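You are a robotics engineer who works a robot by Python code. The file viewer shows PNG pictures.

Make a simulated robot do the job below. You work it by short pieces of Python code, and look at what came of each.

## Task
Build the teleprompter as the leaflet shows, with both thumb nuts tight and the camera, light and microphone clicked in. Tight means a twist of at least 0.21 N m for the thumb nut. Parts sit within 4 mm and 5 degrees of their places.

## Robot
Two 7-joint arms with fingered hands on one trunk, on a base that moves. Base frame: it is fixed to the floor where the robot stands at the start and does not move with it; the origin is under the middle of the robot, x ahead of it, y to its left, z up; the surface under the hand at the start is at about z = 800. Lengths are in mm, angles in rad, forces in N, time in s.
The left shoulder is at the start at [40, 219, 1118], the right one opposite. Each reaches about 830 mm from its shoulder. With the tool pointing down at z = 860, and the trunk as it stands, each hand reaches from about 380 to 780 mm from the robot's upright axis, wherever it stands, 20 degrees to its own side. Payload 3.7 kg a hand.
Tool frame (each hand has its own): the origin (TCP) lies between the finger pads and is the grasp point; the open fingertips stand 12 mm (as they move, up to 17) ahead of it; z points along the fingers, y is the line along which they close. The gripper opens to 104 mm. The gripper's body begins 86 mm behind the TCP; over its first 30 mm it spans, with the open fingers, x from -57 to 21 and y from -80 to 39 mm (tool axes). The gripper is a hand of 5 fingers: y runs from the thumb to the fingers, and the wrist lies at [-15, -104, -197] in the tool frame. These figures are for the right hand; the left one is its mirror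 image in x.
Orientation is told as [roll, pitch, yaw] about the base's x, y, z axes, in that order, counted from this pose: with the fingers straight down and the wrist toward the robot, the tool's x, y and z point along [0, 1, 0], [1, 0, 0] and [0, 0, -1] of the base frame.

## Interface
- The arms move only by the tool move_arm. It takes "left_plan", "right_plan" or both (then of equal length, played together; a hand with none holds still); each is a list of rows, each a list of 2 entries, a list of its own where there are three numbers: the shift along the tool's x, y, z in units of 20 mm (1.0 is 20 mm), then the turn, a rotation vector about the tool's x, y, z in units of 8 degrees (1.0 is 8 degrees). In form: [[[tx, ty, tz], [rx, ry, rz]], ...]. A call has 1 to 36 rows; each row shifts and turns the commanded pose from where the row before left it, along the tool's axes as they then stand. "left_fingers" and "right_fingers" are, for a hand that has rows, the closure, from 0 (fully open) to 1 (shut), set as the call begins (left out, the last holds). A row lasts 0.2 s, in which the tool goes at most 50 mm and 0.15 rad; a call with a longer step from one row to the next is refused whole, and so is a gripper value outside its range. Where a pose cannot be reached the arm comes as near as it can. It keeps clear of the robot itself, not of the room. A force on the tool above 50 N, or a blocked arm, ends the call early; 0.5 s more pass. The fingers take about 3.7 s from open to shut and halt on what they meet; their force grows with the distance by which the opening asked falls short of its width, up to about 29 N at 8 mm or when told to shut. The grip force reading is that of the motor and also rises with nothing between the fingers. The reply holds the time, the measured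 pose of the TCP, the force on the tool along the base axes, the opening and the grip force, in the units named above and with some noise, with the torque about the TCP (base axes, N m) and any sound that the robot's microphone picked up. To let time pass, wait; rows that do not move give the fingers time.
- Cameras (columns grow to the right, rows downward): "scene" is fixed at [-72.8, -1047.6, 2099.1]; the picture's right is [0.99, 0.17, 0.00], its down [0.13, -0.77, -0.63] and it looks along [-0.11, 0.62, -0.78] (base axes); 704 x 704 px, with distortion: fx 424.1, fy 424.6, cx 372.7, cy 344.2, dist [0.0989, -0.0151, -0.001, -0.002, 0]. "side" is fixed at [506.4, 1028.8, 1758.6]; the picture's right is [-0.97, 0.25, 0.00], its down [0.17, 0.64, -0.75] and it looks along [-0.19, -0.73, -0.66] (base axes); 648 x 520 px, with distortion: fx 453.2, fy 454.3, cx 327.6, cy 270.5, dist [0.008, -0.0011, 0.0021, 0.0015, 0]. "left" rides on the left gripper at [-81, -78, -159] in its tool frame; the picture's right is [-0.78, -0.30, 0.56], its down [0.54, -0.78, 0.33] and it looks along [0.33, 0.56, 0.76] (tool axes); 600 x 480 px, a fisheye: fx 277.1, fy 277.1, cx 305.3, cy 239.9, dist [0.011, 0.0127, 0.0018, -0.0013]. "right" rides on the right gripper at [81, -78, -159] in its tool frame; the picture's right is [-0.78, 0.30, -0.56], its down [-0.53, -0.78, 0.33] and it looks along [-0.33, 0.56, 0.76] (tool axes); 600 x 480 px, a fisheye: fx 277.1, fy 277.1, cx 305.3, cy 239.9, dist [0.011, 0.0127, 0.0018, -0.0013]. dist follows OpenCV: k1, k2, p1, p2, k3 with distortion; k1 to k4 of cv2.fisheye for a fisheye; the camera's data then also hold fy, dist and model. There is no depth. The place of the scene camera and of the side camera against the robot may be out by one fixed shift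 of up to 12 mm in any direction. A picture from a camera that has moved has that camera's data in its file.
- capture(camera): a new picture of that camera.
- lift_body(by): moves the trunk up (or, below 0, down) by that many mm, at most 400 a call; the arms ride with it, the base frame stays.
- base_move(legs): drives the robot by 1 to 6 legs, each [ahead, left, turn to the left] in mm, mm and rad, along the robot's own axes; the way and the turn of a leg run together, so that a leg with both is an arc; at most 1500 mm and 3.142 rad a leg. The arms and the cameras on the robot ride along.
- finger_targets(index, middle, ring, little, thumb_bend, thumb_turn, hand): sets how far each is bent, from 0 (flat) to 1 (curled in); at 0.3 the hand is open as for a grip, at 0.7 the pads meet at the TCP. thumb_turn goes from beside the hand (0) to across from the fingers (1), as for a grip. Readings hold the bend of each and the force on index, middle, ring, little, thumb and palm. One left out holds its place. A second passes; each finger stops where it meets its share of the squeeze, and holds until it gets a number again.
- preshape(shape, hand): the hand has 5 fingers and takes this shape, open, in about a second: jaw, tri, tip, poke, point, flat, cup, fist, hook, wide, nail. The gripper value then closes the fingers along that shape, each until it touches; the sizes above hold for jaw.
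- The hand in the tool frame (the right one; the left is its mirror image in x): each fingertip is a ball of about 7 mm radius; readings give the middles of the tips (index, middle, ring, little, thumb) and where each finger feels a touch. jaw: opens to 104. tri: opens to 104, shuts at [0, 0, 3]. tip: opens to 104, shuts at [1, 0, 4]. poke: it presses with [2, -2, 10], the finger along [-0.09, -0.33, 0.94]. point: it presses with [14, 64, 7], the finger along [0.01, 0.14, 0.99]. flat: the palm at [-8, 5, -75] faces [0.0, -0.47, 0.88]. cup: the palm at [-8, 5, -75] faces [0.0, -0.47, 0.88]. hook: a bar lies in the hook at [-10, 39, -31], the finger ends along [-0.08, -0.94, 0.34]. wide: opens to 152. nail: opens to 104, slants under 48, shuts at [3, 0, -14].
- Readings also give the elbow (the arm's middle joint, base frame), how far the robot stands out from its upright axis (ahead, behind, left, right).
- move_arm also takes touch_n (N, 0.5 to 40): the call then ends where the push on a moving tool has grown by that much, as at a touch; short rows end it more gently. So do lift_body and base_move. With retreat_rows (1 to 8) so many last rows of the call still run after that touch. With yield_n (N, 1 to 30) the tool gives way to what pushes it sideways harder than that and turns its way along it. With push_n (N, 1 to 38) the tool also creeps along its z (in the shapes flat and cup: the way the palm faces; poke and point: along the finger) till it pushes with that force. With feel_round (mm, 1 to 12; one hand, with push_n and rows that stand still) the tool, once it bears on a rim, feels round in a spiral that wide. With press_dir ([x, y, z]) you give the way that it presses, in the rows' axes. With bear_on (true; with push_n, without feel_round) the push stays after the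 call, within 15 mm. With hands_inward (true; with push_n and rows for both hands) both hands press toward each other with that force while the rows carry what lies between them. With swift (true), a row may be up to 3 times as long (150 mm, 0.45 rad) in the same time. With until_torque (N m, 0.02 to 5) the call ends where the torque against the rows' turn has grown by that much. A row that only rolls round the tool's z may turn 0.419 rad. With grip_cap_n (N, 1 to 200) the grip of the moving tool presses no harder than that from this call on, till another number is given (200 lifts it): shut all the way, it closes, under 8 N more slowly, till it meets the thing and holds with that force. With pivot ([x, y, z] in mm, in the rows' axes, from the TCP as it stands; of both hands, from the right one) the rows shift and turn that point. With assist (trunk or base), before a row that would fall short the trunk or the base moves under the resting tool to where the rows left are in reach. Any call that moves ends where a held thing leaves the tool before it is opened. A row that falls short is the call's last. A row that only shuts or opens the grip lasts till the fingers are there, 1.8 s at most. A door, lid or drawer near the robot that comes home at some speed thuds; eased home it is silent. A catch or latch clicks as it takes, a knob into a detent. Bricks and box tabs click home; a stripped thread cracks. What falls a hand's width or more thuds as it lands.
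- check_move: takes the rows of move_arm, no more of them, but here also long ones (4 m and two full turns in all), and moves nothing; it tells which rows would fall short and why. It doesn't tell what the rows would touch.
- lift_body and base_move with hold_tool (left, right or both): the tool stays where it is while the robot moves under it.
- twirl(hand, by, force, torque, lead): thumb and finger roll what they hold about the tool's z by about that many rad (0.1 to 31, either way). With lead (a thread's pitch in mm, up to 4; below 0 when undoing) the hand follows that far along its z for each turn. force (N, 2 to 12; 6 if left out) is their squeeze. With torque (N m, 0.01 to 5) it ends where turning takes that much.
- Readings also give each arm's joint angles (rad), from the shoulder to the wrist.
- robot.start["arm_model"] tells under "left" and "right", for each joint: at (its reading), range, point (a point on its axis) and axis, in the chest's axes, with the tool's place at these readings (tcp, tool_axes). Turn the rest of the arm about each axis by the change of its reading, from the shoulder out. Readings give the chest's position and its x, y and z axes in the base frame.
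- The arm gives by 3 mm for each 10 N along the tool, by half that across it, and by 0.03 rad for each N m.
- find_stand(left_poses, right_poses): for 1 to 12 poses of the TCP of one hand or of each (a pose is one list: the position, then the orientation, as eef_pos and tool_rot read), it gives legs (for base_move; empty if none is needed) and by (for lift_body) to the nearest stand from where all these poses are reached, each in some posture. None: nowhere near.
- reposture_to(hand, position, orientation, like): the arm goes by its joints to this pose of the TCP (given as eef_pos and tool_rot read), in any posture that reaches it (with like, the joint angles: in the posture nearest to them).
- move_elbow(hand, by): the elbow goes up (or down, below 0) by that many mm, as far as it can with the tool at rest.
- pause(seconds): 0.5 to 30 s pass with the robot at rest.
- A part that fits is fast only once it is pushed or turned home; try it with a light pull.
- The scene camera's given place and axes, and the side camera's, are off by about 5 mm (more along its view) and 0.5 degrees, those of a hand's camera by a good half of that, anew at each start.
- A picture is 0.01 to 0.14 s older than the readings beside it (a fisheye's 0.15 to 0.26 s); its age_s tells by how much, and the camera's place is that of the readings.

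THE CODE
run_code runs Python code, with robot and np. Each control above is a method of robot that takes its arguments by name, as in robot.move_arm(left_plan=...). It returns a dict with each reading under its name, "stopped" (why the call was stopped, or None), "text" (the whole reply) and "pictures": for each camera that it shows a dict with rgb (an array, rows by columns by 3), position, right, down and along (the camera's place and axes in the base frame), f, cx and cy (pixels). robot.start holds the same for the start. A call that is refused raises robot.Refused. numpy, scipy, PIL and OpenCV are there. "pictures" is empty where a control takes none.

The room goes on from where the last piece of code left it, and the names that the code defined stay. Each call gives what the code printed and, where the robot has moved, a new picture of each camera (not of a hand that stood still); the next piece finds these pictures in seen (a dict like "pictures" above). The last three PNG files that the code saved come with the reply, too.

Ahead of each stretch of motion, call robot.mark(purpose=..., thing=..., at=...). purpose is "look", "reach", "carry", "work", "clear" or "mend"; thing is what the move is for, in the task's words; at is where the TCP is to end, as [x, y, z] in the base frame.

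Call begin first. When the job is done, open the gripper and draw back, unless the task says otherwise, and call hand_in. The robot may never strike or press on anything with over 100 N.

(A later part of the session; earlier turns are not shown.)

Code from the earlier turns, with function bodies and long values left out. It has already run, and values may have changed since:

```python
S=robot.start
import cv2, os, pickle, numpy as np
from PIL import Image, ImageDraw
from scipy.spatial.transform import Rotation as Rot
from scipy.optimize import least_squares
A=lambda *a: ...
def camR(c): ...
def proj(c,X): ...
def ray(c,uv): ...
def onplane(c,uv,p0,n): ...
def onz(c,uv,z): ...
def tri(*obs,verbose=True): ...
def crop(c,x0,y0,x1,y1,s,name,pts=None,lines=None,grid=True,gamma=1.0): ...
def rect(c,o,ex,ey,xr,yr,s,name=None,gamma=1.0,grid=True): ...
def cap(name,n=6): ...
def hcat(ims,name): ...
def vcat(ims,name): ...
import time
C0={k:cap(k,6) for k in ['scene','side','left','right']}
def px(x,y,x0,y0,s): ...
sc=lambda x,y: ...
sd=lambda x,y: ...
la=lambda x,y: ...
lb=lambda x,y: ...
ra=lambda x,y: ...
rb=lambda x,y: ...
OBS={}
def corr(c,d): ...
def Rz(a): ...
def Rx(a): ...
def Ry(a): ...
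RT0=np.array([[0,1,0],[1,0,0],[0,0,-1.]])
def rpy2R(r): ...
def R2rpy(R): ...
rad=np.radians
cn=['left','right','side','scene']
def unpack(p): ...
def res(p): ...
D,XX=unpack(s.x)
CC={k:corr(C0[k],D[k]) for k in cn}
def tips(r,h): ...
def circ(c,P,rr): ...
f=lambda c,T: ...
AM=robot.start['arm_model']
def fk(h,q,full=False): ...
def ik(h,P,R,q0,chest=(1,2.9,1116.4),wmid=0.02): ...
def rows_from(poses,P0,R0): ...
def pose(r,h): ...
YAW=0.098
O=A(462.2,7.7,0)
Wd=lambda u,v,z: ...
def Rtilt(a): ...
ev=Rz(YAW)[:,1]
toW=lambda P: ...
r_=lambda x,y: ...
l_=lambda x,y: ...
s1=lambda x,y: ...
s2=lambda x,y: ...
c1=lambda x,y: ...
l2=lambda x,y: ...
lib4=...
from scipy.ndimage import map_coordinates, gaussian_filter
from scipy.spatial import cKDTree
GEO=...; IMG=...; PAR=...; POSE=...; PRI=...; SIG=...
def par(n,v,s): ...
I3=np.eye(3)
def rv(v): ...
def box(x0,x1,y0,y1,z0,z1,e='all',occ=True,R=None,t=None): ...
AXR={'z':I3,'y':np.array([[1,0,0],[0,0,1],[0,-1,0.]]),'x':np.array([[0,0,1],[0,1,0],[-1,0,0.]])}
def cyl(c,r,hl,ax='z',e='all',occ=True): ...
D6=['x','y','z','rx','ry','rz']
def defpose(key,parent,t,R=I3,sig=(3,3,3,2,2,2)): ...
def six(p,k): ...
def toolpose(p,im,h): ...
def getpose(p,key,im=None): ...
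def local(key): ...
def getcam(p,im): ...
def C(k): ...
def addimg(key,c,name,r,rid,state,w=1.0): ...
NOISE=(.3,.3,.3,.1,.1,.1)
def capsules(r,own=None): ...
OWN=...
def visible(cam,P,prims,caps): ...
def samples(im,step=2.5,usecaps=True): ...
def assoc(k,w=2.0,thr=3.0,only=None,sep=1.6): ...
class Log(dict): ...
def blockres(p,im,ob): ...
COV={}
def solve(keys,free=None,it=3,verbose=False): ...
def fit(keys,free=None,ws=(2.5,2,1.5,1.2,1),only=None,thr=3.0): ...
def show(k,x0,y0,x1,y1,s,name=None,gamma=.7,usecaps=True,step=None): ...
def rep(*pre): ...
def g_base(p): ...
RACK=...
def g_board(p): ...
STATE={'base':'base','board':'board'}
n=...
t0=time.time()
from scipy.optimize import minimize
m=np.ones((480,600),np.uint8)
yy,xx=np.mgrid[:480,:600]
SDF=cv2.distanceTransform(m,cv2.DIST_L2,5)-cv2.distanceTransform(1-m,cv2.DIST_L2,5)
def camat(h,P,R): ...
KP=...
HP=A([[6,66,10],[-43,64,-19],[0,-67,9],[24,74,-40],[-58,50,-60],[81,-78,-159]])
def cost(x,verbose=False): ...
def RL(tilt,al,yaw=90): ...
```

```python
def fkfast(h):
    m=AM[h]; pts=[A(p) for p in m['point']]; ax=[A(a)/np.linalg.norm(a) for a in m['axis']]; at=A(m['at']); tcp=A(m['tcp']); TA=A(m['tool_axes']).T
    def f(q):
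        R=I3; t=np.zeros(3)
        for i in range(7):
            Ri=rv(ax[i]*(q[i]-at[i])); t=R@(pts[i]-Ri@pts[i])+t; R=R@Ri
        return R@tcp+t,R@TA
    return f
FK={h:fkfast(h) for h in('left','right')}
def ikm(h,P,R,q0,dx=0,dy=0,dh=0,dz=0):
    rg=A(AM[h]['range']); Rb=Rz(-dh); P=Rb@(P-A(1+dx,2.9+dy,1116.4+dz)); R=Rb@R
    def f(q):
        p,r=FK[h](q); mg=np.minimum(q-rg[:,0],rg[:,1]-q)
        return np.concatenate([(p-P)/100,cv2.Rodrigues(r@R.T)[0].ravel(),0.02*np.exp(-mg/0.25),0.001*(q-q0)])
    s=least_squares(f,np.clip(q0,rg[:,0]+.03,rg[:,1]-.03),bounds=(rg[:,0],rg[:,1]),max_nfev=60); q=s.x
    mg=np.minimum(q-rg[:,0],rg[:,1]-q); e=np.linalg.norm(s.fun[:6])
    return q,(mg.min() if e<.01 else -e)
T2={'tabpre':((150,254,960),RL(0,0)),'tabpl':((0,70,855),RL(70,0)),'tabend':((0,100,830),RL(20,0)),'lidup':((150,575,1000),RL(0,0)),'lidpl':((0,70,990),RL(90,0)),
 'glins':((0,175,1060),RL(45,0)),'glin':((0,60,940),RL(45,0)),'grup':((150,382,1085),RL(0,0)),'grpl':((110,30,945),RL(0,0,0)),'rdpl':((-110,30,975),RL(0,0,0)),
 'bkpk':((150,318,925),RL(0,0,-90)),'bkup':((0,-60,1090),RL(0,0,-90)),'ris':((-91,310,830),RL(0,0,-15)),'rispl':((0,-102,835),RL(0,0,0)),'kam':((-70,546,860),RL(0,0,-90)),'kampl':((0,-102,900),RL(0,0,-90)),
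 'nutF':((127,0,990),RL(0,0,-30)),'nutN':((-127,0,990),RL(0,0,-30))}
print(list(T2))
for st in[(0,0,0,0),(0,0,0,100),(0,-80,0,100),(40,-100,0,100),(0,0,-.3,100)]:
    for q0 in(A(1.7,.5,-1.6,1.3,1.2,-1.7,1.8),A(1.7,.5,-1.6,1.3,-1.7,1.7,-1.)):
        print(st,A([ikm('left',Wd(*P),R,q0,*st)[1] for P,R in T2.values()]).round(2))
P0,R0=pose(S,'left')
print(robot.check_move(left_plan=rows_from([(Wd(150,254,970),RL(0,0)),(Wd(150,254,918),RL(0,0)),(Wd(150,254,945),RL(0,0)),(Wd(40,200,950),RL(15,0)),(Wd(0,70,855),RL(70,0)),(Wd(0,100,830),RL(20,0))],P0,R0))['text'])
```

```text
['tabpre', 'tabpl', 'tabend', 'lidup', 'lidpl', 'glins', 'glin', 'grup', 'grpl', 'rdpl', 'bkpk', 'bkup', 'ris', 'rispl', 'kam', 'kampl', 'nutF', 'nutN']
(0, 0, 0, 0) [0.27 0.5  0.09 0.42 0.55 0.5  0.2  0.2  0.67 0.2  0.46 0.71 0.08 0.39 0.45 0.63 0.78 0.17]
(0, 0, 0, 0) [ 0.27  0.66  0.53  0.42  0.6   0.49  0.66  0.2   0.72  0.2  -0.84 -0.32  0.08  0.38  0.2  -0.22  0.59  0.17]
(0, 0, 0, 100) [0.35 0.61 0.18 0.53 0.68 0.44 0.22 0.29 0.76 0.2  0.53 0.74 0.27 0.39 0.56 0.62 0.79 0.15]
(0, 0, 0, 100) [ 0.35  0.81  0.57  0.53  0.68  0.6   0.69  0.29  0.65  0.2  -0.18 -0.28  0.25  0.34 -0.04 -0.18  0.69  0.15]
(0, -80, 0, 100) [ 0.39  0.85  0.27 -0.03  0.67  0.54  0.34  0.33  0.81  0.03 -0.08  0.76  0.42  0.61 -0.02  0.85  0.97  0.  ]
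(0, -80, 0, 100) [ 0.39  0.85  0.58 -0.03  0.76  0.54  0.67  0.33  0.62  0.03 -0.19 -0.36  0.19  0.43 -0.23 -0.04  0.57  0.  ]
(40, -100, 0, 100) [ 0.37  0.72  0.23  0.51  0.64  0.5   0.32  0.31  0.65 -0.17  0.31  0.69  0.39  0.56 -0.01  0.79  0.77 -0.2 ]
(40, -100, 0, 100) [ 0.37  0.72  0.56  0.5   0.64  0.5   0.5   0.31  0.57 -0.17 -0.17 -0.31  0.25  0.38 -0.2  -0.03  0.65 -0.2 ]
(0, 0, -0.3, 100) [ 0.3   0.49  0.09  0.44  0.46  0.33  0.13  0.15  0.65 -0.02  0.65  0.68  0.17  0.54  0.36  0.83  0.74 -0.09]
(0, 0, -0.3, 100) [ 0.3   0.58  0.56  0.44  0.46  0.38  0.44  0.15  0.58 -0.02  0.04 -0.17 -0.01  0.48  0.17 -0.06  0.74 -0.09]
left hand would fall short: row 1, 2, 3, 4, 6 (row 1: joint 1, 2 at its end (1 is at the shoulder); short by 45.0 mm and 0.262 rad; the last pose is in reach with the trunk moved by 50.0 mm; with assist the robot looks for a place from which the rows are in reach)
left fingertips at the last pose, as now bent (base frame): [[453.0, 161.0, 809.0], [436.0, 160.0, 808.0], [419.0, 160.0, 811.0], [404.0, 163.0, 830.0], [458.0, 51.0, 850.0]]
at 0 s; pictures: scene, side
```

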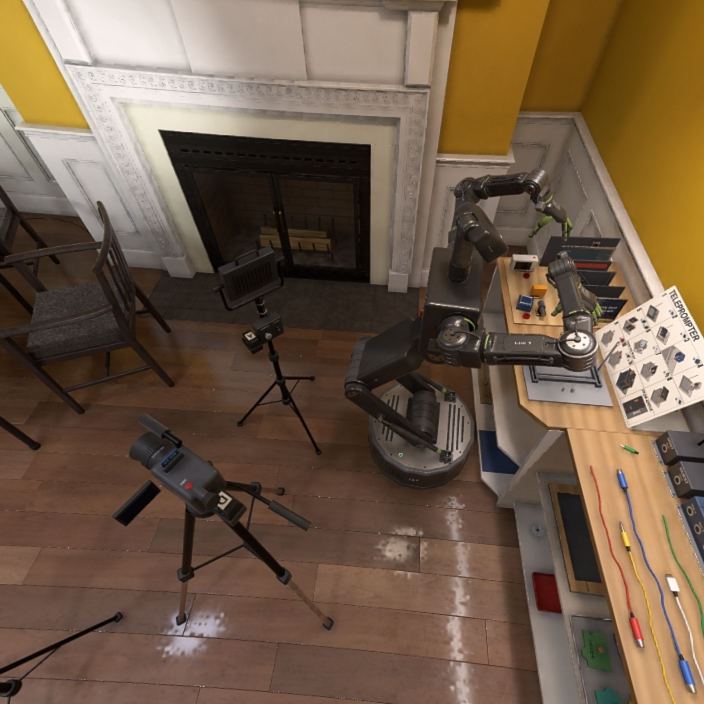

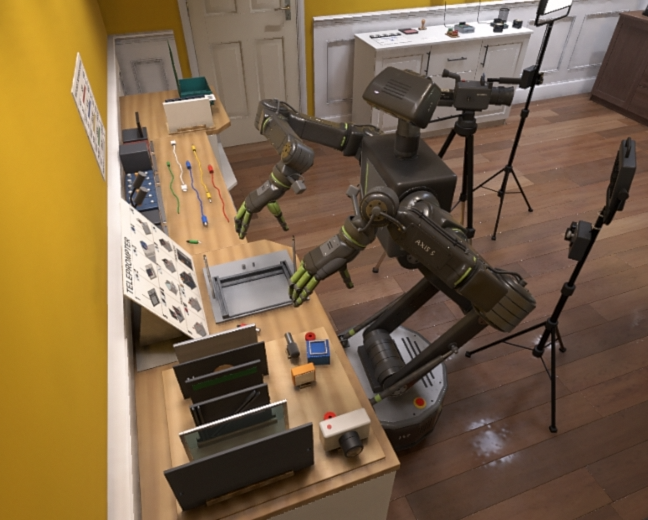

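```python
lib5=r'''
def logR(R): return Rot.from_matrix(R).as_rotvec()
def lerp(a,b,t): return a[0]+t*(b[0]-a[0]), a[1]@rv(t*logR(a[1].T@b[1]))
def path(wps,v=40.,w=0.13,blend=0.4,n=None,ease=(2,2)):
    """wps: poses incl. start. v mm/row, w rad/row. returns poses, one a row"""
    wps=[(A(P),R) for P,R in wps]; m=len(wps); bl=[blend]*m if np.isscalar(blend) else [0]+list(blend)+[0]
    dist=lambda a,b:max(np.linalg.norm(a[0]-b[0])/v,np.linalg.norm(logR(a[1].T@b[1]))/w)
    L=[dist(wps[i],wps[i+1])+1e-9 for i in range(m-1)]
    D=[wps[0]]
    for i in range(1,m):
        if i<m-1:
            r=bl[i]*min(L[i-1],L[i]); a=lerp(wps[i],wps[i-1],r/L[i-1]); b=lerp(wps[i],wps[i+1],r/L[i]); s=D[-1]
            D+=[lerp(s,a,t) for t in np.linspace(0,1,8)[1:]]
            D+=[lerp(lerp(a,wps[i],t),lerp(wps[i],b,t),t) for t in np.linspace(0,1,14)[1:]]
        else:
            s=D[-1]; D+=[lerp(s,wps[i],t) for t in np.linspace(0,1,8)[1:]]
    s=np.concatenate([[0],np.cumsum([dist(D[i],D[i+1])+1e-9 for i in range(len(D)-1)])])
    prof=lambda n:np.minimum(1,np.minimum((np.arange(n)+1)/(ease[0]+1),(n-np.arange(n))/(ease[1]+1)))
    if n is None:
        n=1
        while prof(n).sum()<s[-1]: n+=1
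    ss=np.cumsum(prof(n)); ss=ss/ss[-1]*s[-1]; out=[]
    for x in ss:
        i=min(np.searchsorted(s,x)-1,len(D)-2); out.append(lerp(D[i],D[i+1],(x-s[i])/(s[i+1]-s[i])))
    return out
if 'LOG' not in globals(): LOG=[]; CUR={k:v for k,v in robot.start.items() if k!='pictures'}
def cur(h='left'): return pose(CUR,h)
def upd(r,h='left',quiet=False):
    global CUR
    CUR={**CUR,**{k:v for k,v in r.items() if k!='pictures'}}; LOG.append(CUR)
    if not quiet:
        known=tuple(k+':' for k in robot.start)
        extra=[l for l in r['text'].split('\n') if not l.startswith(known)]
        for hh in ([h] if h!='both' else ['left','right']):
            P,R=cur(hh)
            print(hh,'t',CUR['t'],'W',toW(P).round(1),'rot',CUR[hh+'_tool_rot'],'F',(Rz(-YAW)@CUR[hh+'_contact_force']).round(1),'T',(Rz(-YAW)@CUR[hh+'_ft_torque']).round(2),'open',CUR[hh+'_opening'],'grip',CUR[hh+'_grip_force'],'ff',CUR[hh+'_finger forces'],'\n   q',CUR[hh+'_joint angles'],'chest',CUR['chest position'],'stop',r['stopped'])
        print('   ',extra)
    return r
def go(wps,h='left',fingers=None,v=40.,w=0.13,blend=.4,n=None,ease=(2,2),hold=0,check=False,start=None,quiet=False,**kw):
    s=start or cur(h); ps=path([s]+list(wps),v,w,blend,n,ease); rows=rows_from(ps,*s)+[[[0,0,0],[0,0,0]]]*hold
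    if check:
        rr=rows if len(rows)<=36 else rows_from(ps[::-1][::2][::-1],*s)
        print(len(rows),'rows;',robot.check_move(**{h+'_plan':rr})['text'].split('\n')[0]); return ps
    for i in range(0,len(rows),36):
        a={h+'_plan':rows[i:i+36]}
        if fingers is not None and i==0: a[h+'_fingers']=fingers
        r=upd(robot.move_arm(**a,**kw),h,quiet)
        if r['stopped']: break
    return r
def still(n=1,h='left',fingers=None,quiet=False,**kw):
    a={h+'_plan':[[[0,0,0],[0,0,0]]]*n}
    if fingers is not None: a[h+'_fingers']=fingers
    return upd(robot.move_arm(**a,**kw),h,quiet)
def rel(d,rot=(0,0,0),about=None,h='left',frm=None):
    """pose after a shift d (work axes) and a turn rot (deg, work axes) about a base-frame point"""
    P,R=frm or cur(h); Q=rv(Rz(YAW)@rad(A(rot))); c=P if about is None else A(about)
    return c+Q@(P-c)+Rz(YAW)@A(d),Q@R
def mark(purpose,thing,P): robot.mark(purpose=purpose,thing=thing,at=[round(float(x),1) for x in P])
def snap(key,cams=('left','right','side'),n=3):
    for c in cams: addimg(key+c,cap(c,n),c,CUR,key,STATE)
    return [key+c for c in cams]
clos=lambda o:float(np.clip(1-o/104,0,1))
'''
open('lib5.py','w').write(lib5); exec(lib5)
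mark('reach','tablet',Wd(150,254.7,918))
upd(robot.lift_body(by=90),'both')
snap('1')
PARK=(A(470,-204,933),rpy2R([0.762,0.325,0.098]))
go([PARK],'right',check=True)
PRE=(Wd(150,254.7,965),RL(0,0))
for mid in[(Wd(60,280,1120),RL(0,0,20)),(Wd(100,260,1050),RL(0,0,40)),(Wd(100,260,1050),RL(0,0,10))]:
    go([mid,PRE,(Wd(150,254.7,918),RL(0,0))],check=True)
```

```text
left t 1.7 W [ -82.   371.4 1200.9] rot [-0.003, 0.003, 0.001] F [ 0.4 -0.2  0. ] T [ 0.02 -0.02  0.01] open 103.6 grip 0.1 ff [0.1, 0.0, 0.0, 0.0, 0.1, 0.1] 
   q [0.585, 1.677, 0.12, 2.173, 1.693, -1.559, 0.611] chest [1.4, 3.6, 1207.3] stop None
right t 1.7 W [ -33.6   40.9 1131.9] rot [0.0, 0.002, 0.0] F [ 0.4 -0.2  0.3] T [ 0.01  0.01 -0.02] open 103.6 grip 0.1 ff [0.0, 0.1, 0.0, 0.0, 0.0, 0.0] 
   q [1.904, 0.208, -1.485, 1.885, -1.857, 1.681, -1.494] chest [1.4, 3.6, 1207.3] stop None
    []
11 rows; every row is in reach
17 rows; left hand would fall short: row 12, 13, 14, 15, 16, 17 (row 12: joint 1, 2 at its end (1 is at the shoulder); short by 10.0 mm and 0.07 rad; another posture of the arm reaches the last pose; with assist the robot looks for a place from which the rows are in reach)
17 rows; left hand would fall short: row 11, 12, 13, 14, 15, 16, 17 (row 11: joint 1, 2 at its end (1 is at the shoulder); short by 5.0 mm and 0.035 rad; another posture of the arm reaches the last pose; with assist the robot looks for a place from which the rows are in reach)
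20 rows; left hand would fall short: row 14, 15, 16, 17, 18, 19, 20 (row 14: joint 1, 2 at its end (1 is at the shoulder); short by 9.0 mm and 0.122 rad; another posture of the arm reaches the last pose; with assist the robot looks for a place from which the rows are in reach)
at 2 s; pictures: scene, right, left, side
```

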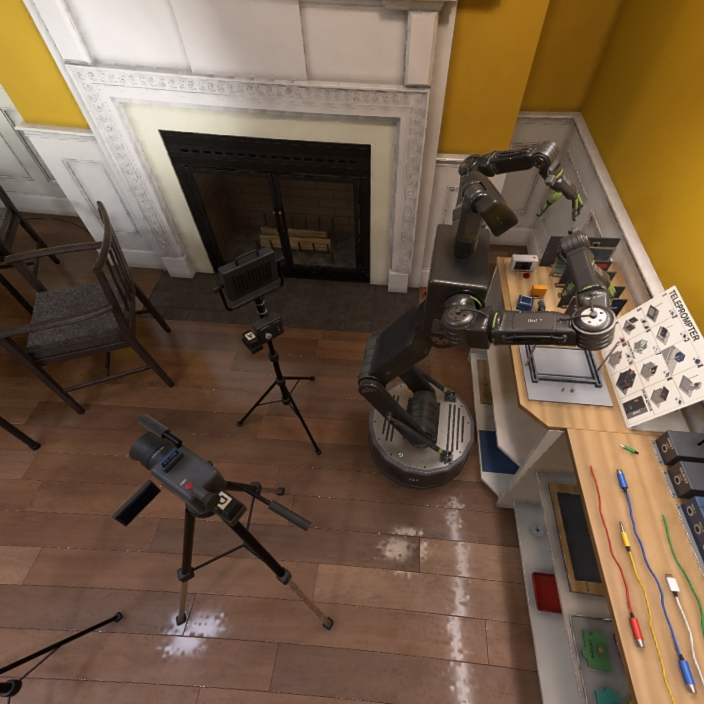

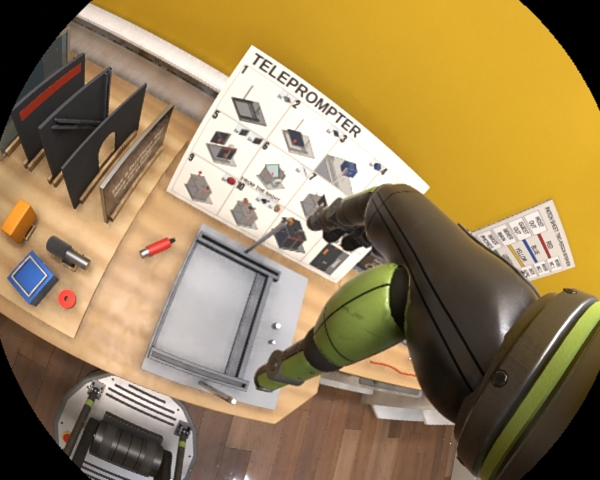

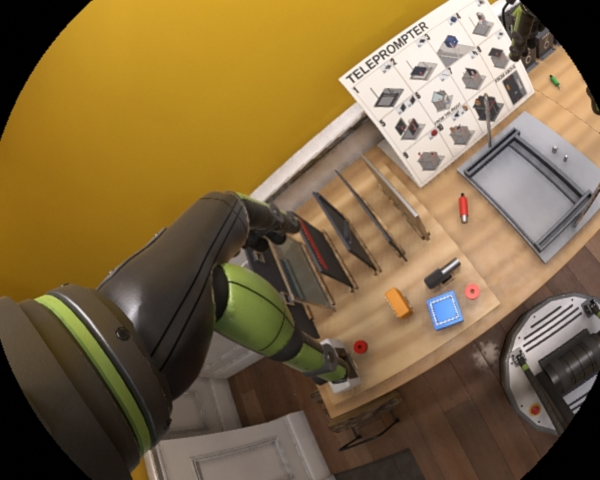

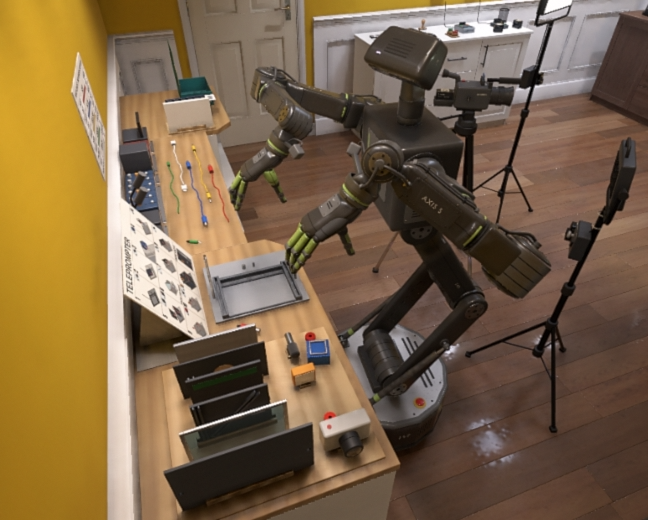

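```python
mark('clear','teleprompter base',PARK[0])
go([PARK],'right',v=35,w=.11)
snap('2',('right','scene'))
PRE=(Wd(150,254.7,990),RL(0,0))
qg,mg=ikm('left',*PRE,A(1.7,.5,-1.6,1.3,1.2,-1.7,1.8),dz=90); print(qg,mg)
q0=A(CUR['left_joint angles'])
for t in np.linspace(0,1,11):
    p,r,pts,_=fk('left',q0+t*(qg-q0),True); ch=A(CUR['chest position']); print(toW(p+ch).round(),R2rpy(r).round(2),(pts[3]+ch).round(),(pts[5]+ch).round())
KEYS=list(IMG); fit(KEYS)
rep('cam_','f_','base','board','B_','tab','n0','n1','n2')
show('2right',0,60,340,420,3.4,'a.png')
```

```text
right t 5.1 W [ -14.1 -213.9  935.1] rot [0.761, 0.32, 0.096] F [ 0.2  0.1 -0.2] T [-0.   -0.01  0.  ] open 103.6 grip 0.1 ff [0.0, 0.0, 0.0, 0.0, 0.0, 0.0] 
   q [1.161, 1.157, -1.412, 1.74, -1.312, 0.75, -2.512] chest [1.4, 0.7, 1207.6] stop None
    ["right joints allow a turn about the tool's z of: [2.443, -0.175]"]
[ 1.811  0.345 -2.159  1.075  1.544 -1.686  2.307] 0.32090168415415565
[ -83.  369. 1204.] [ 0. -0. -0.] [  37.  533. 1250.] [ 238.  382. 1401.]
[ -58.  364. 1168.] [-0.25  0.13  0.15] [  62.  535. 1214.] [ 281.  414. 1368.]
[ -32.  344. 1129.] [-0.42  0.32  0.25] [  95.  530. 1185.] [ 330.  426. 1328.]
[  -8.  314. 1091.] [-0.5   0.52  0.34] [ 133.  518. 1164.] [ 380.  417. 1287.]
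[  13.  277. 1053.] [-0.47  0.7   0.47] [ 174.  501. 1153.] [ 428.  390. 1249.]
[  29.  241. 1017.] [-0.31  0.83  0.67] [ 214.  477. 1152.] [ 470.  349. 1217.]
[ 42. 212. 985.] [-0.07  0.84  0.97] [ 252.  450. 1162.] [ 504.  302. 1193.]
[ 57. 197. 959.] [0.14 0.73 1.23] [ 285.  418. 1180.] [ 530.  256. 1176.]
[ 78. 201. 946.] [0.22 0.52 1.41] [ 311.  384. 1205.] [ 550.  217. 1167.]
[110. 221. 953.] [0.17 0.26 1.54] [ 329.  347. 1236.] [ 567.  187. 1170.]
[150. 252. 991.] [-0.    0.    1.67] [ 338.  309. 1271.] [ 582.  168. 1189.]
fit (11972, 0.1571428107414981, 0.6023080314227836)
cam_left.x -1.01(0.82), cam_left.y 0.92(0.73), cam_left.z -0.18(1.19), cam_left.rx 0.14(0.11), cam_left.ry 0.30(0.11), cam_left.rz -0.08(0.10), cam_right.x -1.11(0.73), cam_right.y -0.16(0.66), cam_right.z 11.77(0.90), cam_right.rx -0.16(0.10), cam_right.ry 0.29(0.10), cam_right.rz -0.15(0.09), cam_side.x -1.22(1.73), cam_side.y 3.11(1.29), cam_side.z -9.03(2.18), cam_side.rx -0.09(0.08), cam_side.ry 0.22(0.09), cam_side.rz 0.05(0.07), cam_scene.x -0.42(3.25), cam_scene.y -11.81(2.53), cam_scene.z -0.89(3.55), cam_scene.rx 0.12(0.09), cam_scene.ry 0.24(0.11), cam_scene.rz -0.41(0.09)
f_left 0.04(0.12), f_right -0.08(0.09), f_side -0.11(0.14), f_scene 0.01(0.14)
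base.x 1.82(0.58), base.y 0.00(0.55), base.z -2.13(0.55), base.rz -0.25(0.09)
board.z -0.94(0.59), board.rz -0.23(0.08)
B_U 139.43(0.19), B_v0 -148.74(0.28), B_v1 98.92(0.26), B_t 8.24(0.78), B_ri 98.69(0.14), B_si 105.30(0.16), B_so 113.64(0.20), B_ro 118.82(0.18), B_rh 14.52(0.18), B_r0 -77.93(0.19), B_r1 95.61(0.24), B_s0 -72.94(0.32), B_s1 91.54(0.46), B_f0 93.93(0.36), B_lh 3.99(0.57), B_l1 -33.34(0.44), B_lw 2.69(0.34), B_b1 -55.11(0.17), B_b0 -65.28(0.17), B_bh 14.79(0.18), B_pv -102.34(0.21), B_pB 14.99(0.15), B_pS -17.16(0.23), B_rB 5.75(0.11), B_rS 3.83(0.15), B_ph 12.75(0.34), B_ru 127.54(0.17), B_rr 3.84(0.05), B_rt 161.82(0.28), B_rr2 3.91(0.06)
tab_w 195.72(0.34), tab_h 123.33(0.33), tab_t 6.74(0.14), tab0.x -0.38(0.56), tab0.y 0.66(0.45), tab0.rx 0.05(0.10), tab0.rz -0.02(0.06)
n0l.x -0.29(0.26), n0l.y 0.32(0.25), n0l.z 0.02(0.25), n0l.rx 0.03(0.07), n0l.ry 0.08(0.07), n0l.rz 0.05(0.07), n0r.x -0.78(0.23), n0r.y -0.15(0.24), n0r.z -0.01(0.23), n0r.rx -0.07(0.06), n0r.ry 0.10(0.06), n0r.rz -0.06(0.06)
n1l.x 0.29(0.26), n1l.y -0.30(0.25), n1l.z -0.01(0.25), n1l.rx -0.08(0.07), n1l.ry -0.07(0.07), n1l.rz -0.06(0.07), n1r.x 0.59(0.23), n1r.y -0.05(0.24), n1r.z -0.10(0.23), n1r.rx 0.06(0.06), n1r.ry -0.01(0.06), n1r.rz -0.05(0.06)
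n2l.x 0.00(0.30), n2l.y 0.00(0.30), n2l.z 0.00(0.30), n2l.rx 0.00(0.10), n2l.ry 0.00(0.10), n2l.rz 0.00(0.10), n2r.x 0.25(0.27), n2r.y 0.11(0.29), n2r.z 0.13(0.27), n2r.rx -0.02(0.06), n2r.ry -0.13(0.07), n2r.rz 0.02(0.06)
at 5 s; pictures: scene, right, side, a.png
```

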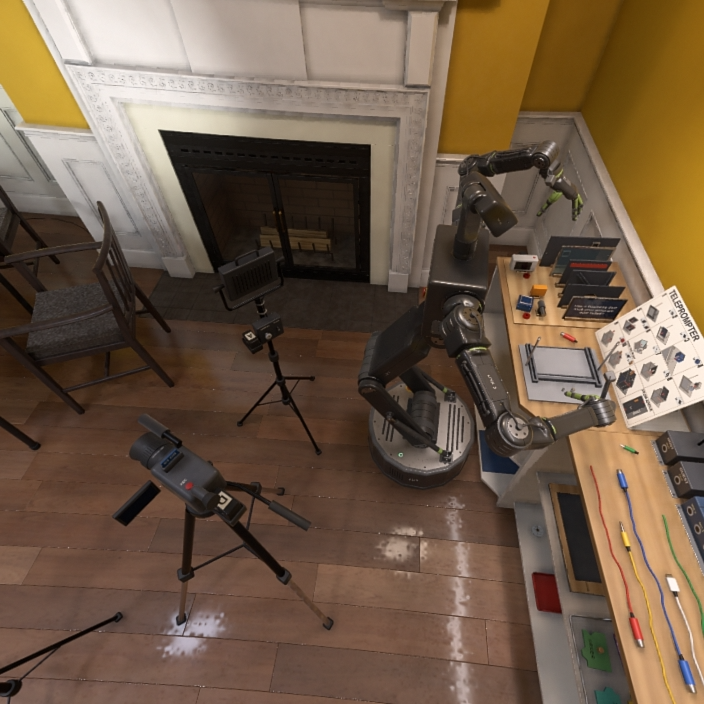

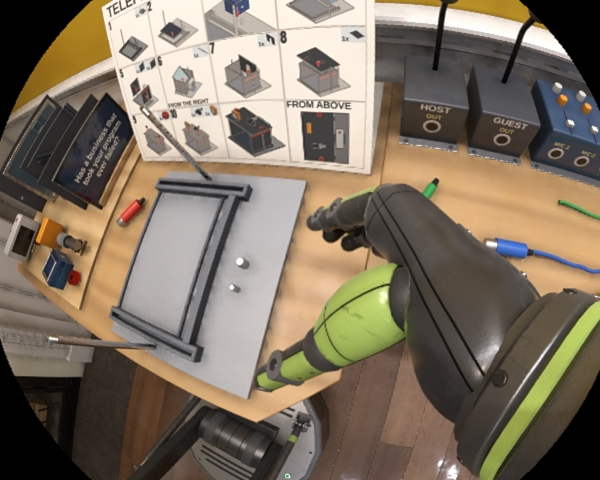

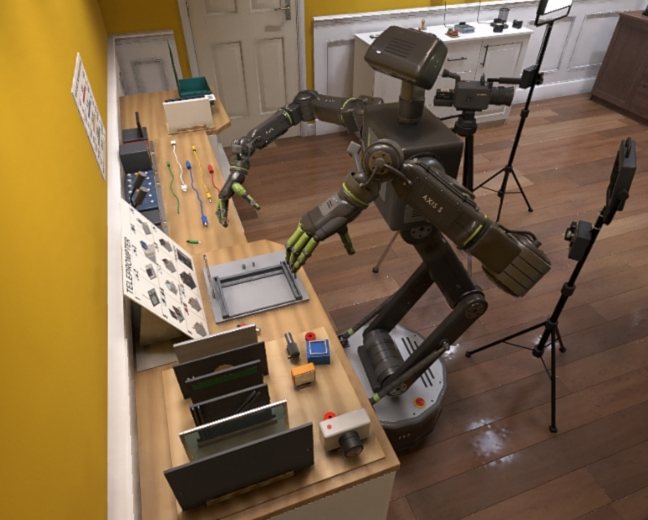

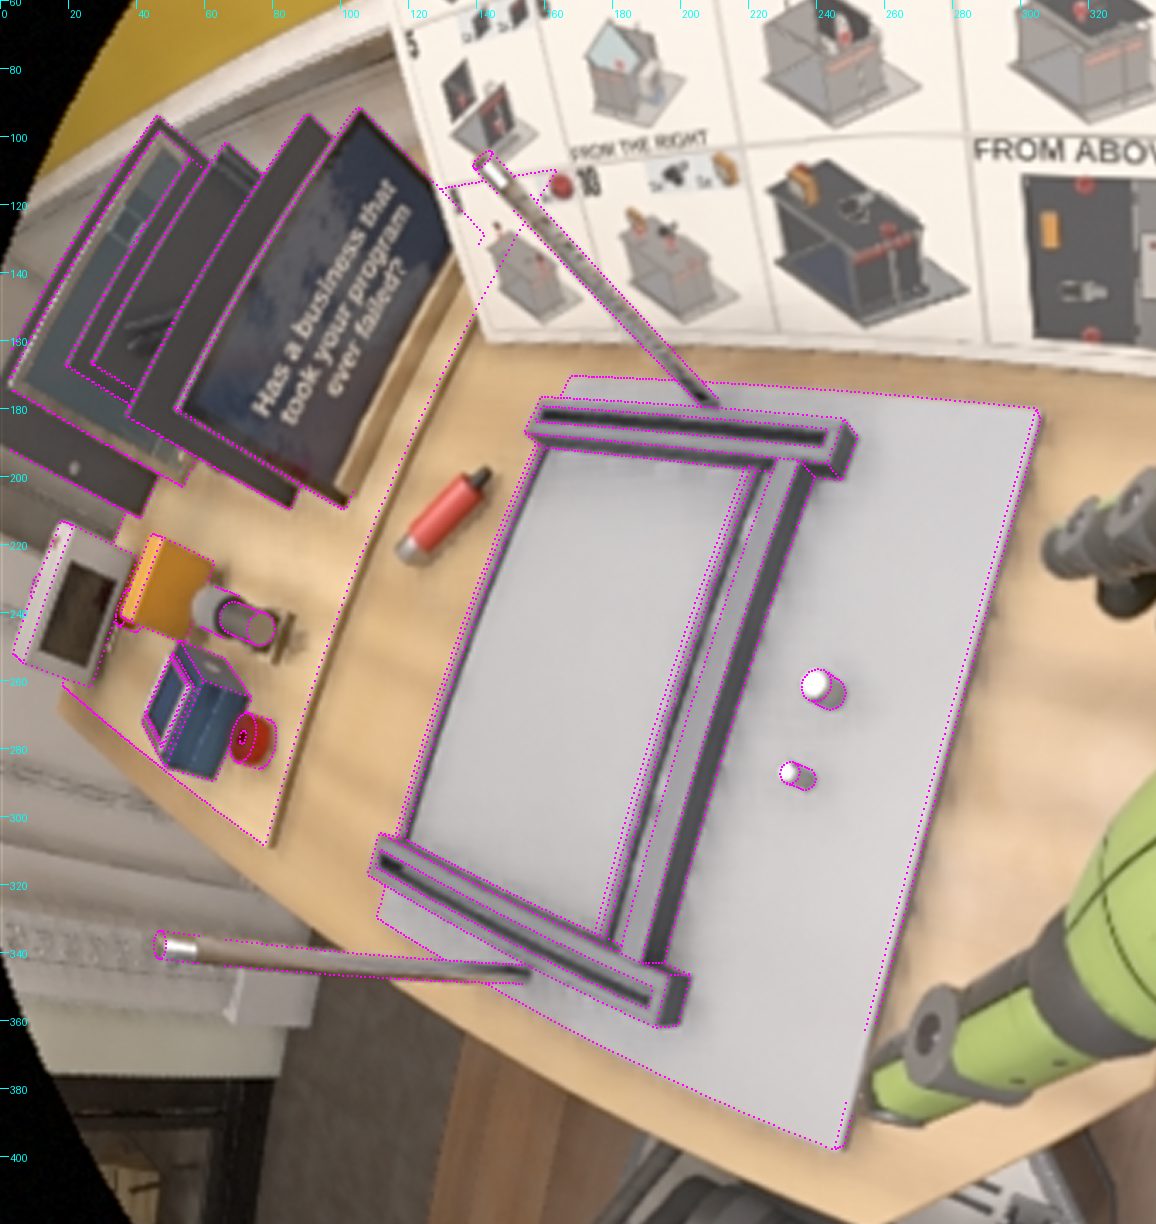

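```python
lf={k:tri(*[(C('0'+c['name']),uv) for c,uv in OBS[k]]) for k in('lf_bl','lf_tl','lf_br')}
ex=lf['lf_br']-lf['lf_bl']; W=np.linalg.norm(ex); ex/=W
ey=lf['lf_bl']-lf['lf_tl']; H=np.linalg.norm(ey); ey/=H
LF=(lf['lf_tl'],ex,ey); print(W,H)
Rl=np.stack([ex,ey,np.cross(ex,ey)],1); U_,_,V_=np.linalg.svd(Rl); Rl=U_@V_
GEO['leaf']=lambda p:[box(-3,423,-3,302,0,2,e=None,R=Rl,t=LF[0])]; STATE['leaf']=None
for k in IMG: IMG[k]['state']['leaf']=None
c2=C('2right'); c2['rgb']=cap('right',10)['rgb']
rect(c2,*LF,(0,W),(0,H),3.4,'a.png',grid=False)
hcat([crop(c2,35,235,90,295,14,None,gamma=.7),crop(C('1right'),0,245,65,310,12,None,gamma=.7)],'b.png')
hcat([rect(C('0right'),*LF,(200,320),(20,130),7,None,grid=False),rect(c2,*LF,(200,320),(20,130),7,None,grid=False)],'c.png')
```

```text
tri [609.6 213.8 802.4] res [ 0.1 -0.3  0.2  0.2 -0.2  0.1]
tri [ 759.8  227.9 1063.4] res [ 0.  -0.1 -0.3 -0.1 -0.3  0.6]
tri [ 650.1 -205.8  803.7] res [-0.7 -0.2 -1.   0.4 -0.2 -0.5]
421.5952387207816 301.36968714642035
at 5 s; pictures: a.png, b.png, c.png
```

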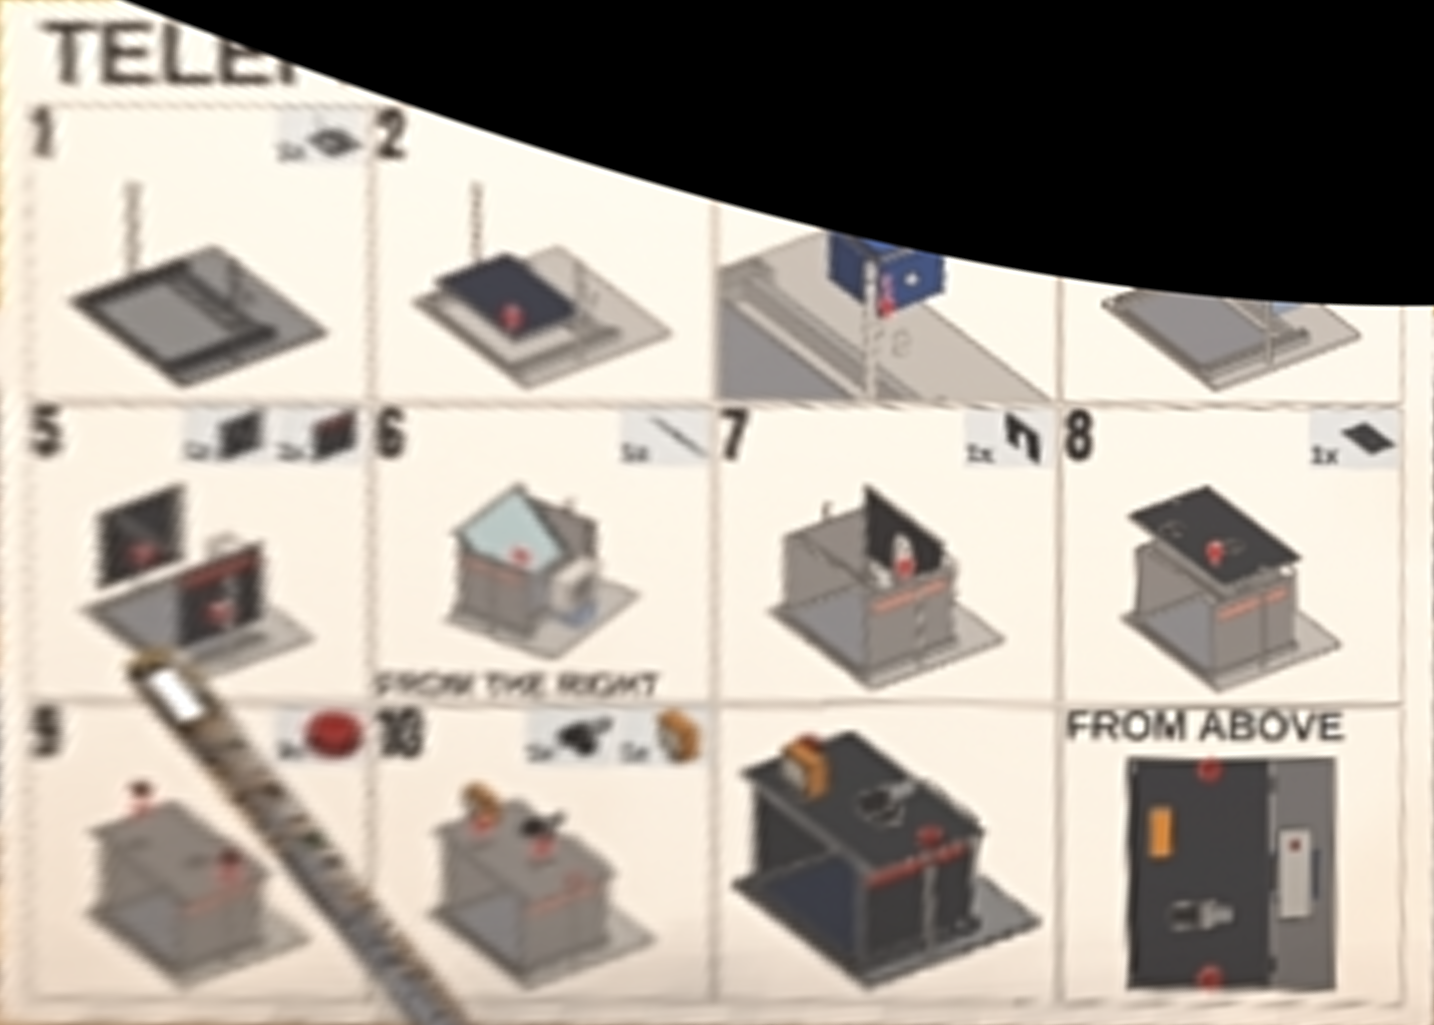

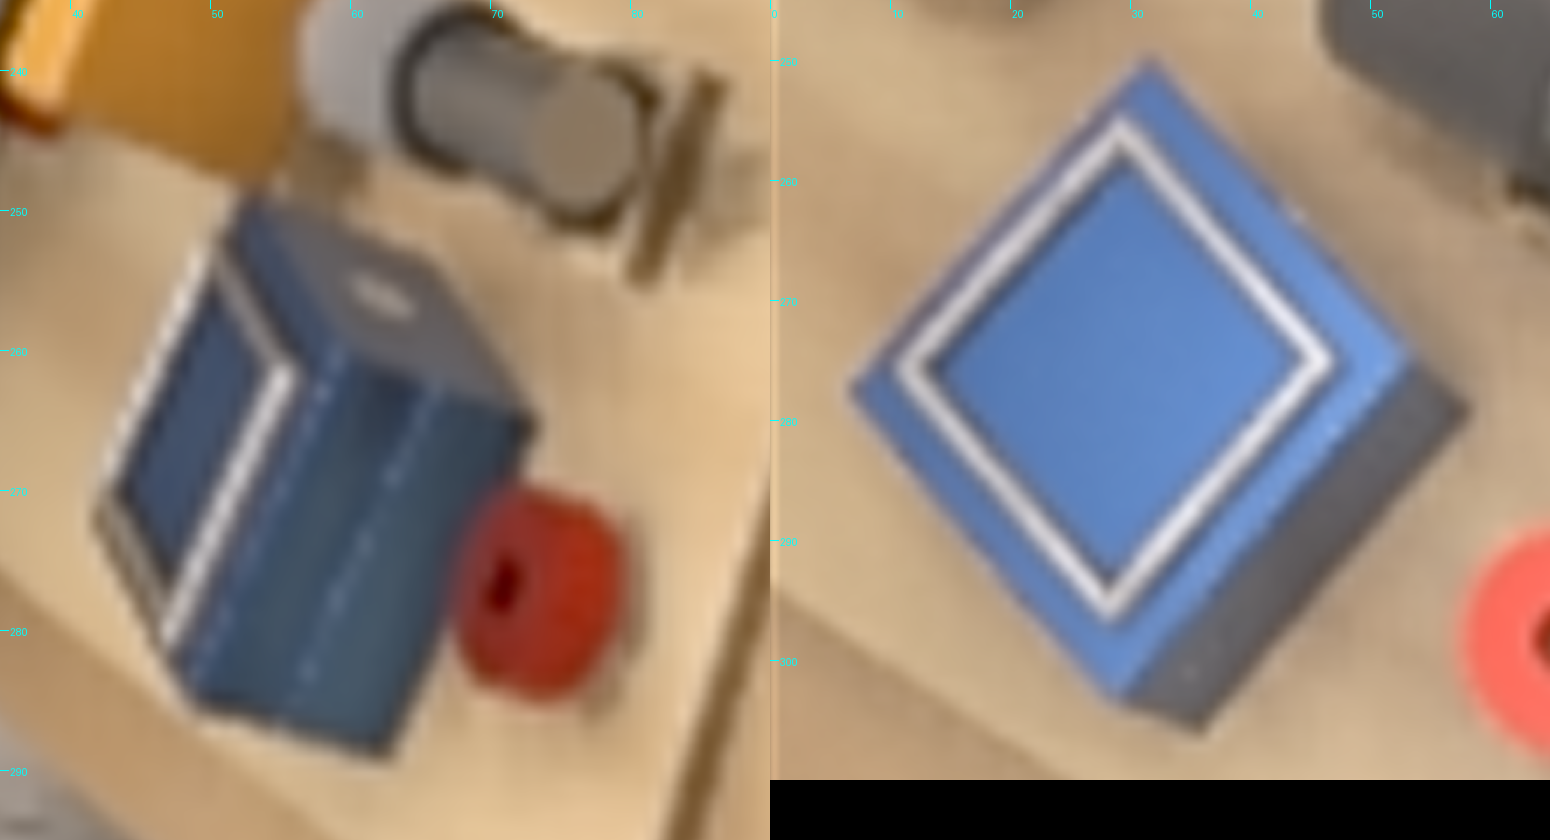

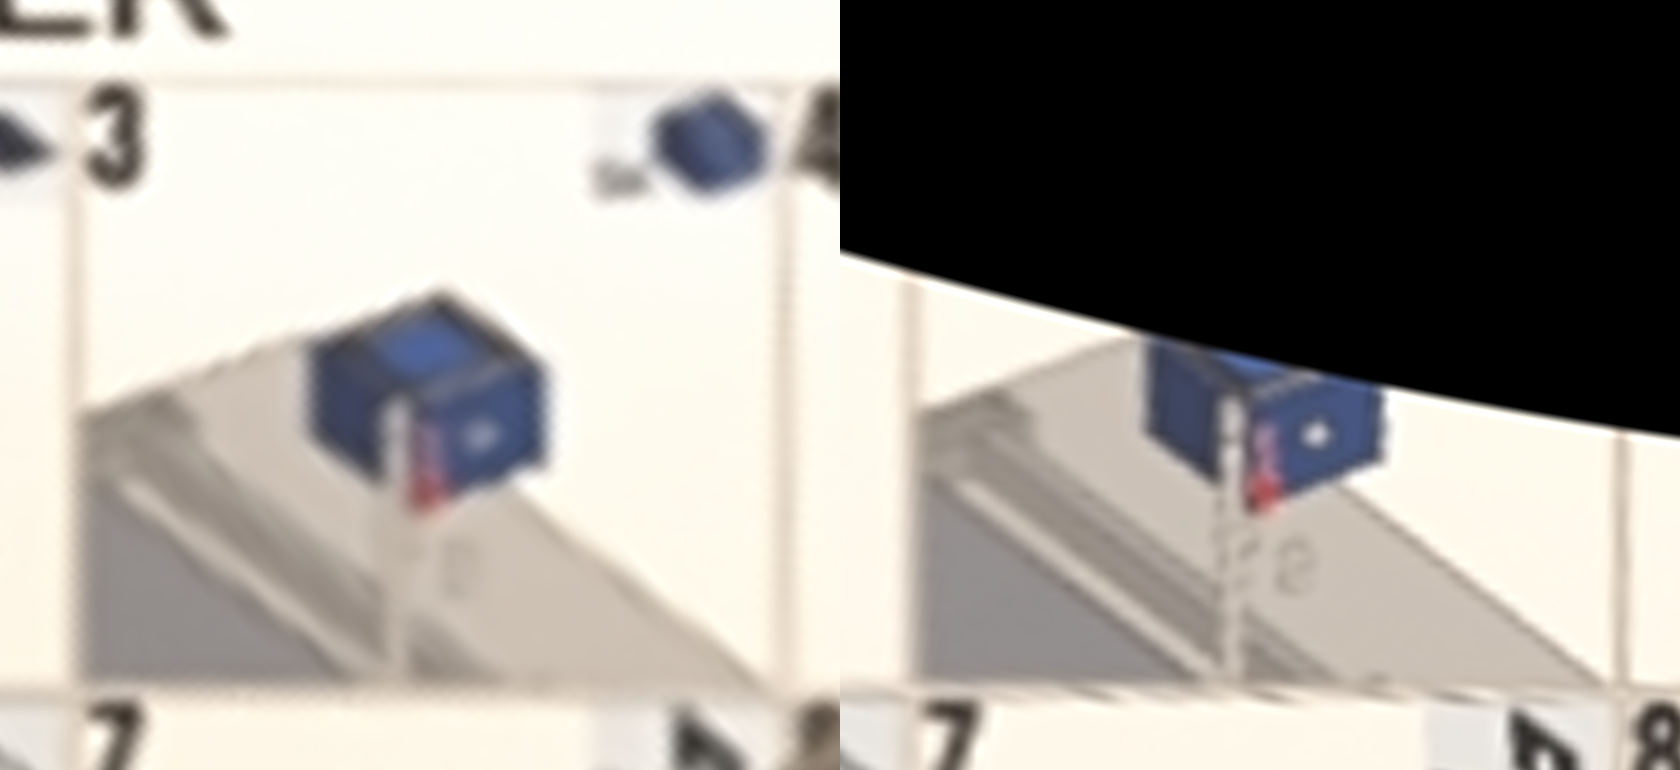

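```python
q0=A(CUR['left_joint angles']); ch=A(CUR['chest position'])
for W1 in[(Wd(110,265,1070),RL(0,0,55)),(Wd(140,255,1040),RL(0,0,80))]:
  for qg in(ikm('left',*W1,A(1.7,.5,-1.6,1.3,1.2,-1.7,1.8),dz=90)[0],ik('left',*W1,A(1.2,.8,-1.0,1.3,1.2,-1.7,1.5),chest=ch,wmid=.01)[0]):
    print(qg)
    for t in np.linspace(0,1,7):
        p,r,pts,_=fk('left',q0+t*(qg-q0),True); print('  ',toW(p+ch).round(),R2rpy(r).round(2),(pts[3]+ch).round())
```

```text
[ 2.058  0.66  -2.085  1.638  1.339 -1.592  1.957]
   [ -83.  369. 1204.] [ 0. -0. -0.] [  37.  533. 1250.]
   [ -51.  353. 1160.] [-0.26  0.13  0.17] [  72.  534. 1207.]
   [ -18.  312. 1119.] [-0.38  0.3   0.28] [ 122.  524. 1184.]
   [  12.  263. 1085.] [-0.36  0.43  0.4 ] [ 178.  503. 1186.]
   [  38.  226. 1059.] [-0.21  0.46  0.59] [ 228.  474. 1213.]
   [  69.  223. 1048.] [-0.05  0.31  0.83] [ 263.  438. 1261.]
   [ 110.  263. 1071.] [-0.    0.    1.06] [ 276.  398. 1323.]
[ 1.587  0.731 -1.407  1.642  0.959 -1.948  1.792]
   [ -83.  369. 1204.] [ 0. -0. -0.] [  37.  533. 1250.]
   [ -52.  377. 1166.] [-0.17  0.1   0.21] [  68.  534. 1209.]
   [ -18.  365. 1127.] [-0.25  0.22  0.39] [ 110.  526. 1180.]
   [  16.  338. 1093.] [-0.23  0.32  0.55] [ 158.  509. 1165.]
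   [  48.  307. 1068.] [-0.14  0.33  0.73] [ 208.  484. 1167.]
   [  78.  281. 1059.] [-0.04  0.23  0.9 ] [ 253.  452. 1185.]
   [ 110.  265. 1070.] [-0.    0.    1.06] [ 289.  415. 1216.]
[ 1.952  0.42  -2.165  1.259  1.525 -1.676  2.206]
   [ -83.  369. 1204.] [ 0. -0. -0.] [  37.  533. 1250.]
   [ -45.  350. 1149.] [-0.34  0.21  0.2 ] [  81.  533. 1197.]
   [  -7.  300. 1096.] [-0.48  0.5   0.33] [ 142.  516. 1168.]
   [  22.  239. 1049.] [-0.37  0.71  0.54] [ 209.  484. 1168.]
   [  47.  199. 1010.] [-0.05  0.71  0.92] [ 266.  440. 1196.]
   [ 84. 203. 996.] [0.13 0.42 1.24] [ 306.  389. 1246.]
   [ 140.  253. 1041.] [-0.    0.    1.49] [ 319.  332. 1309.]
[ 1.628  0.516 -1.574  1.263  1.071 -1.987  2.115]
   [ -83.  369. 1204.] [ 0. -0. -0.] [  37.  533. 1250.]
   [ -43.  376. 1160.] [-0.26  0.16  0.26] [  76.  533. 1200.]
   [  -1.  356. 1109.] [-0.36  0.38  0.48] [ 128.  520. 1167.]
   [  38.  319. 1062.] [-0.27  0.55  0.72] [ 187.  494. 1152.]
   [  71.  281. 1027.] [-0.07  0.55  1.03] [ 244.  456. 1159.]
   [ 103.  258. 1015.] [0.07 0.34 1.29] [ 292.  410. 1185.]
   [ 140.  255. 1040.] [-0.    0.    1.49] [ 326.  357. 1225.]
at 5 s; pictures: none, as the robot has not moved
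```

```python
mark('reach','tablet',Wd(150,254,916))
W1=(Wd(110,265,1070),RL(0,0,55))
upd(robot.reposture_to(hand='left',position=list(W1[0]),orientation=list(R2rpy(W1[1])),like=[1.9,0.68,-1.85,1.64,1.2,-1.7,1.9]))
K=snap('3',('left',))
go([(Wd(150,254.7,970),RL(0,0)),(Wd(150,254.7,918),RL(0,0)),(Wd(150,254,945),RL(0,0)),(Wd(40,200,950),RL(15,0)),(Wd(0,70,855),RL(70,0)),(Wd(0,100,830),RL(20,0))],check=True,blend=0)
KEYS+=K; fit(KEYS)
rep('cam_','base','board','tab','n3')
show('3left',200,0,600,480,3,'a.png')
```

```text
left t 9.5 W [ 110.3  264.1 1070.7] rot [0.002, 0.001, 1.058] F [-0.6  0.2 -0.4] T [-0.   -0.02 -0.01] open 103.8 grip 0.0 ff [0.0, 0.1, 0.0, 0.1, 0.1, 0.0] 
   q [1.859, 0.73, -1.782, 1.653, 1.178, -1.77, 1.904] chest [2.4, -1.0, 1206.9] stop None
    []
26 rows; every row is in reach
fit (13271, 0.15619623569801683, 1.5239020670988073)
cam_left.x 1.98(0.60), cam_left.y 0.58(0.53), cam_left.z 0.43(0.95), cam_left.rx 0.16(0.09), cam_left.ry 0.33(0.10), cam_left.rz -0.09(0.07), cam_right.x -0.88(0.72), cam_right.y 1.20(0.58), cam_right.z 12.56(0.82), cam_right.rx -0.14(0.09), cam_right.ry 0.24(0.09), cam_right.rz -0.18(0.08), cam_side.x -0.49(1.17), cam_side.y 1.33(1.20), cam_side.z -4.74(2.03), cam_side.rx -0.16(0.07), cam_side.ry 0.19(0.08), cam_side.rz 0.01(0.05), cam_scene.x 0.58(3.21), cam_scene.y -9.83(2.46), cam_scene.z 2.75(3.38), cam_scene.rx 0.15(0.09), cam_scene.ry 0.22(0.11), cam_scene.rz -0.46(0.07)
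base.x 0.83(0.47), base.y -0.76(0.52), base.z -2.26(0.53), base.rz -0.21(0.07)
board.z -0.65(0.57), board.rz -0.16(0.06)
tab_w 195.23(0.31), tab_h 122.98(0.31), tab_t 6.60(0.12), tab0.x -1.91(0.45), tab0.y -0.77(0.37), tab0.rx 0.11(0.09), tab0.rz -0.05(0.06)
n3l.x 0.66(0.28), n3l.y 0.10(0.28), n3l.z -0.35(0.24), n3l.rx 0.05(0.07), n3l.ry -0.17(0.07), n3l.rz -0.09(0.06), n3r.x 0.00(0.30), n3r.y 0.00(0.30), n3r.z 0.00(0.30), n3r.rx 0.00(0.10), n3r.ry 0.00(0.10), n3r.rz 0.00(0.10)
at 10 s; pictures: scene, left, side, a.png
```

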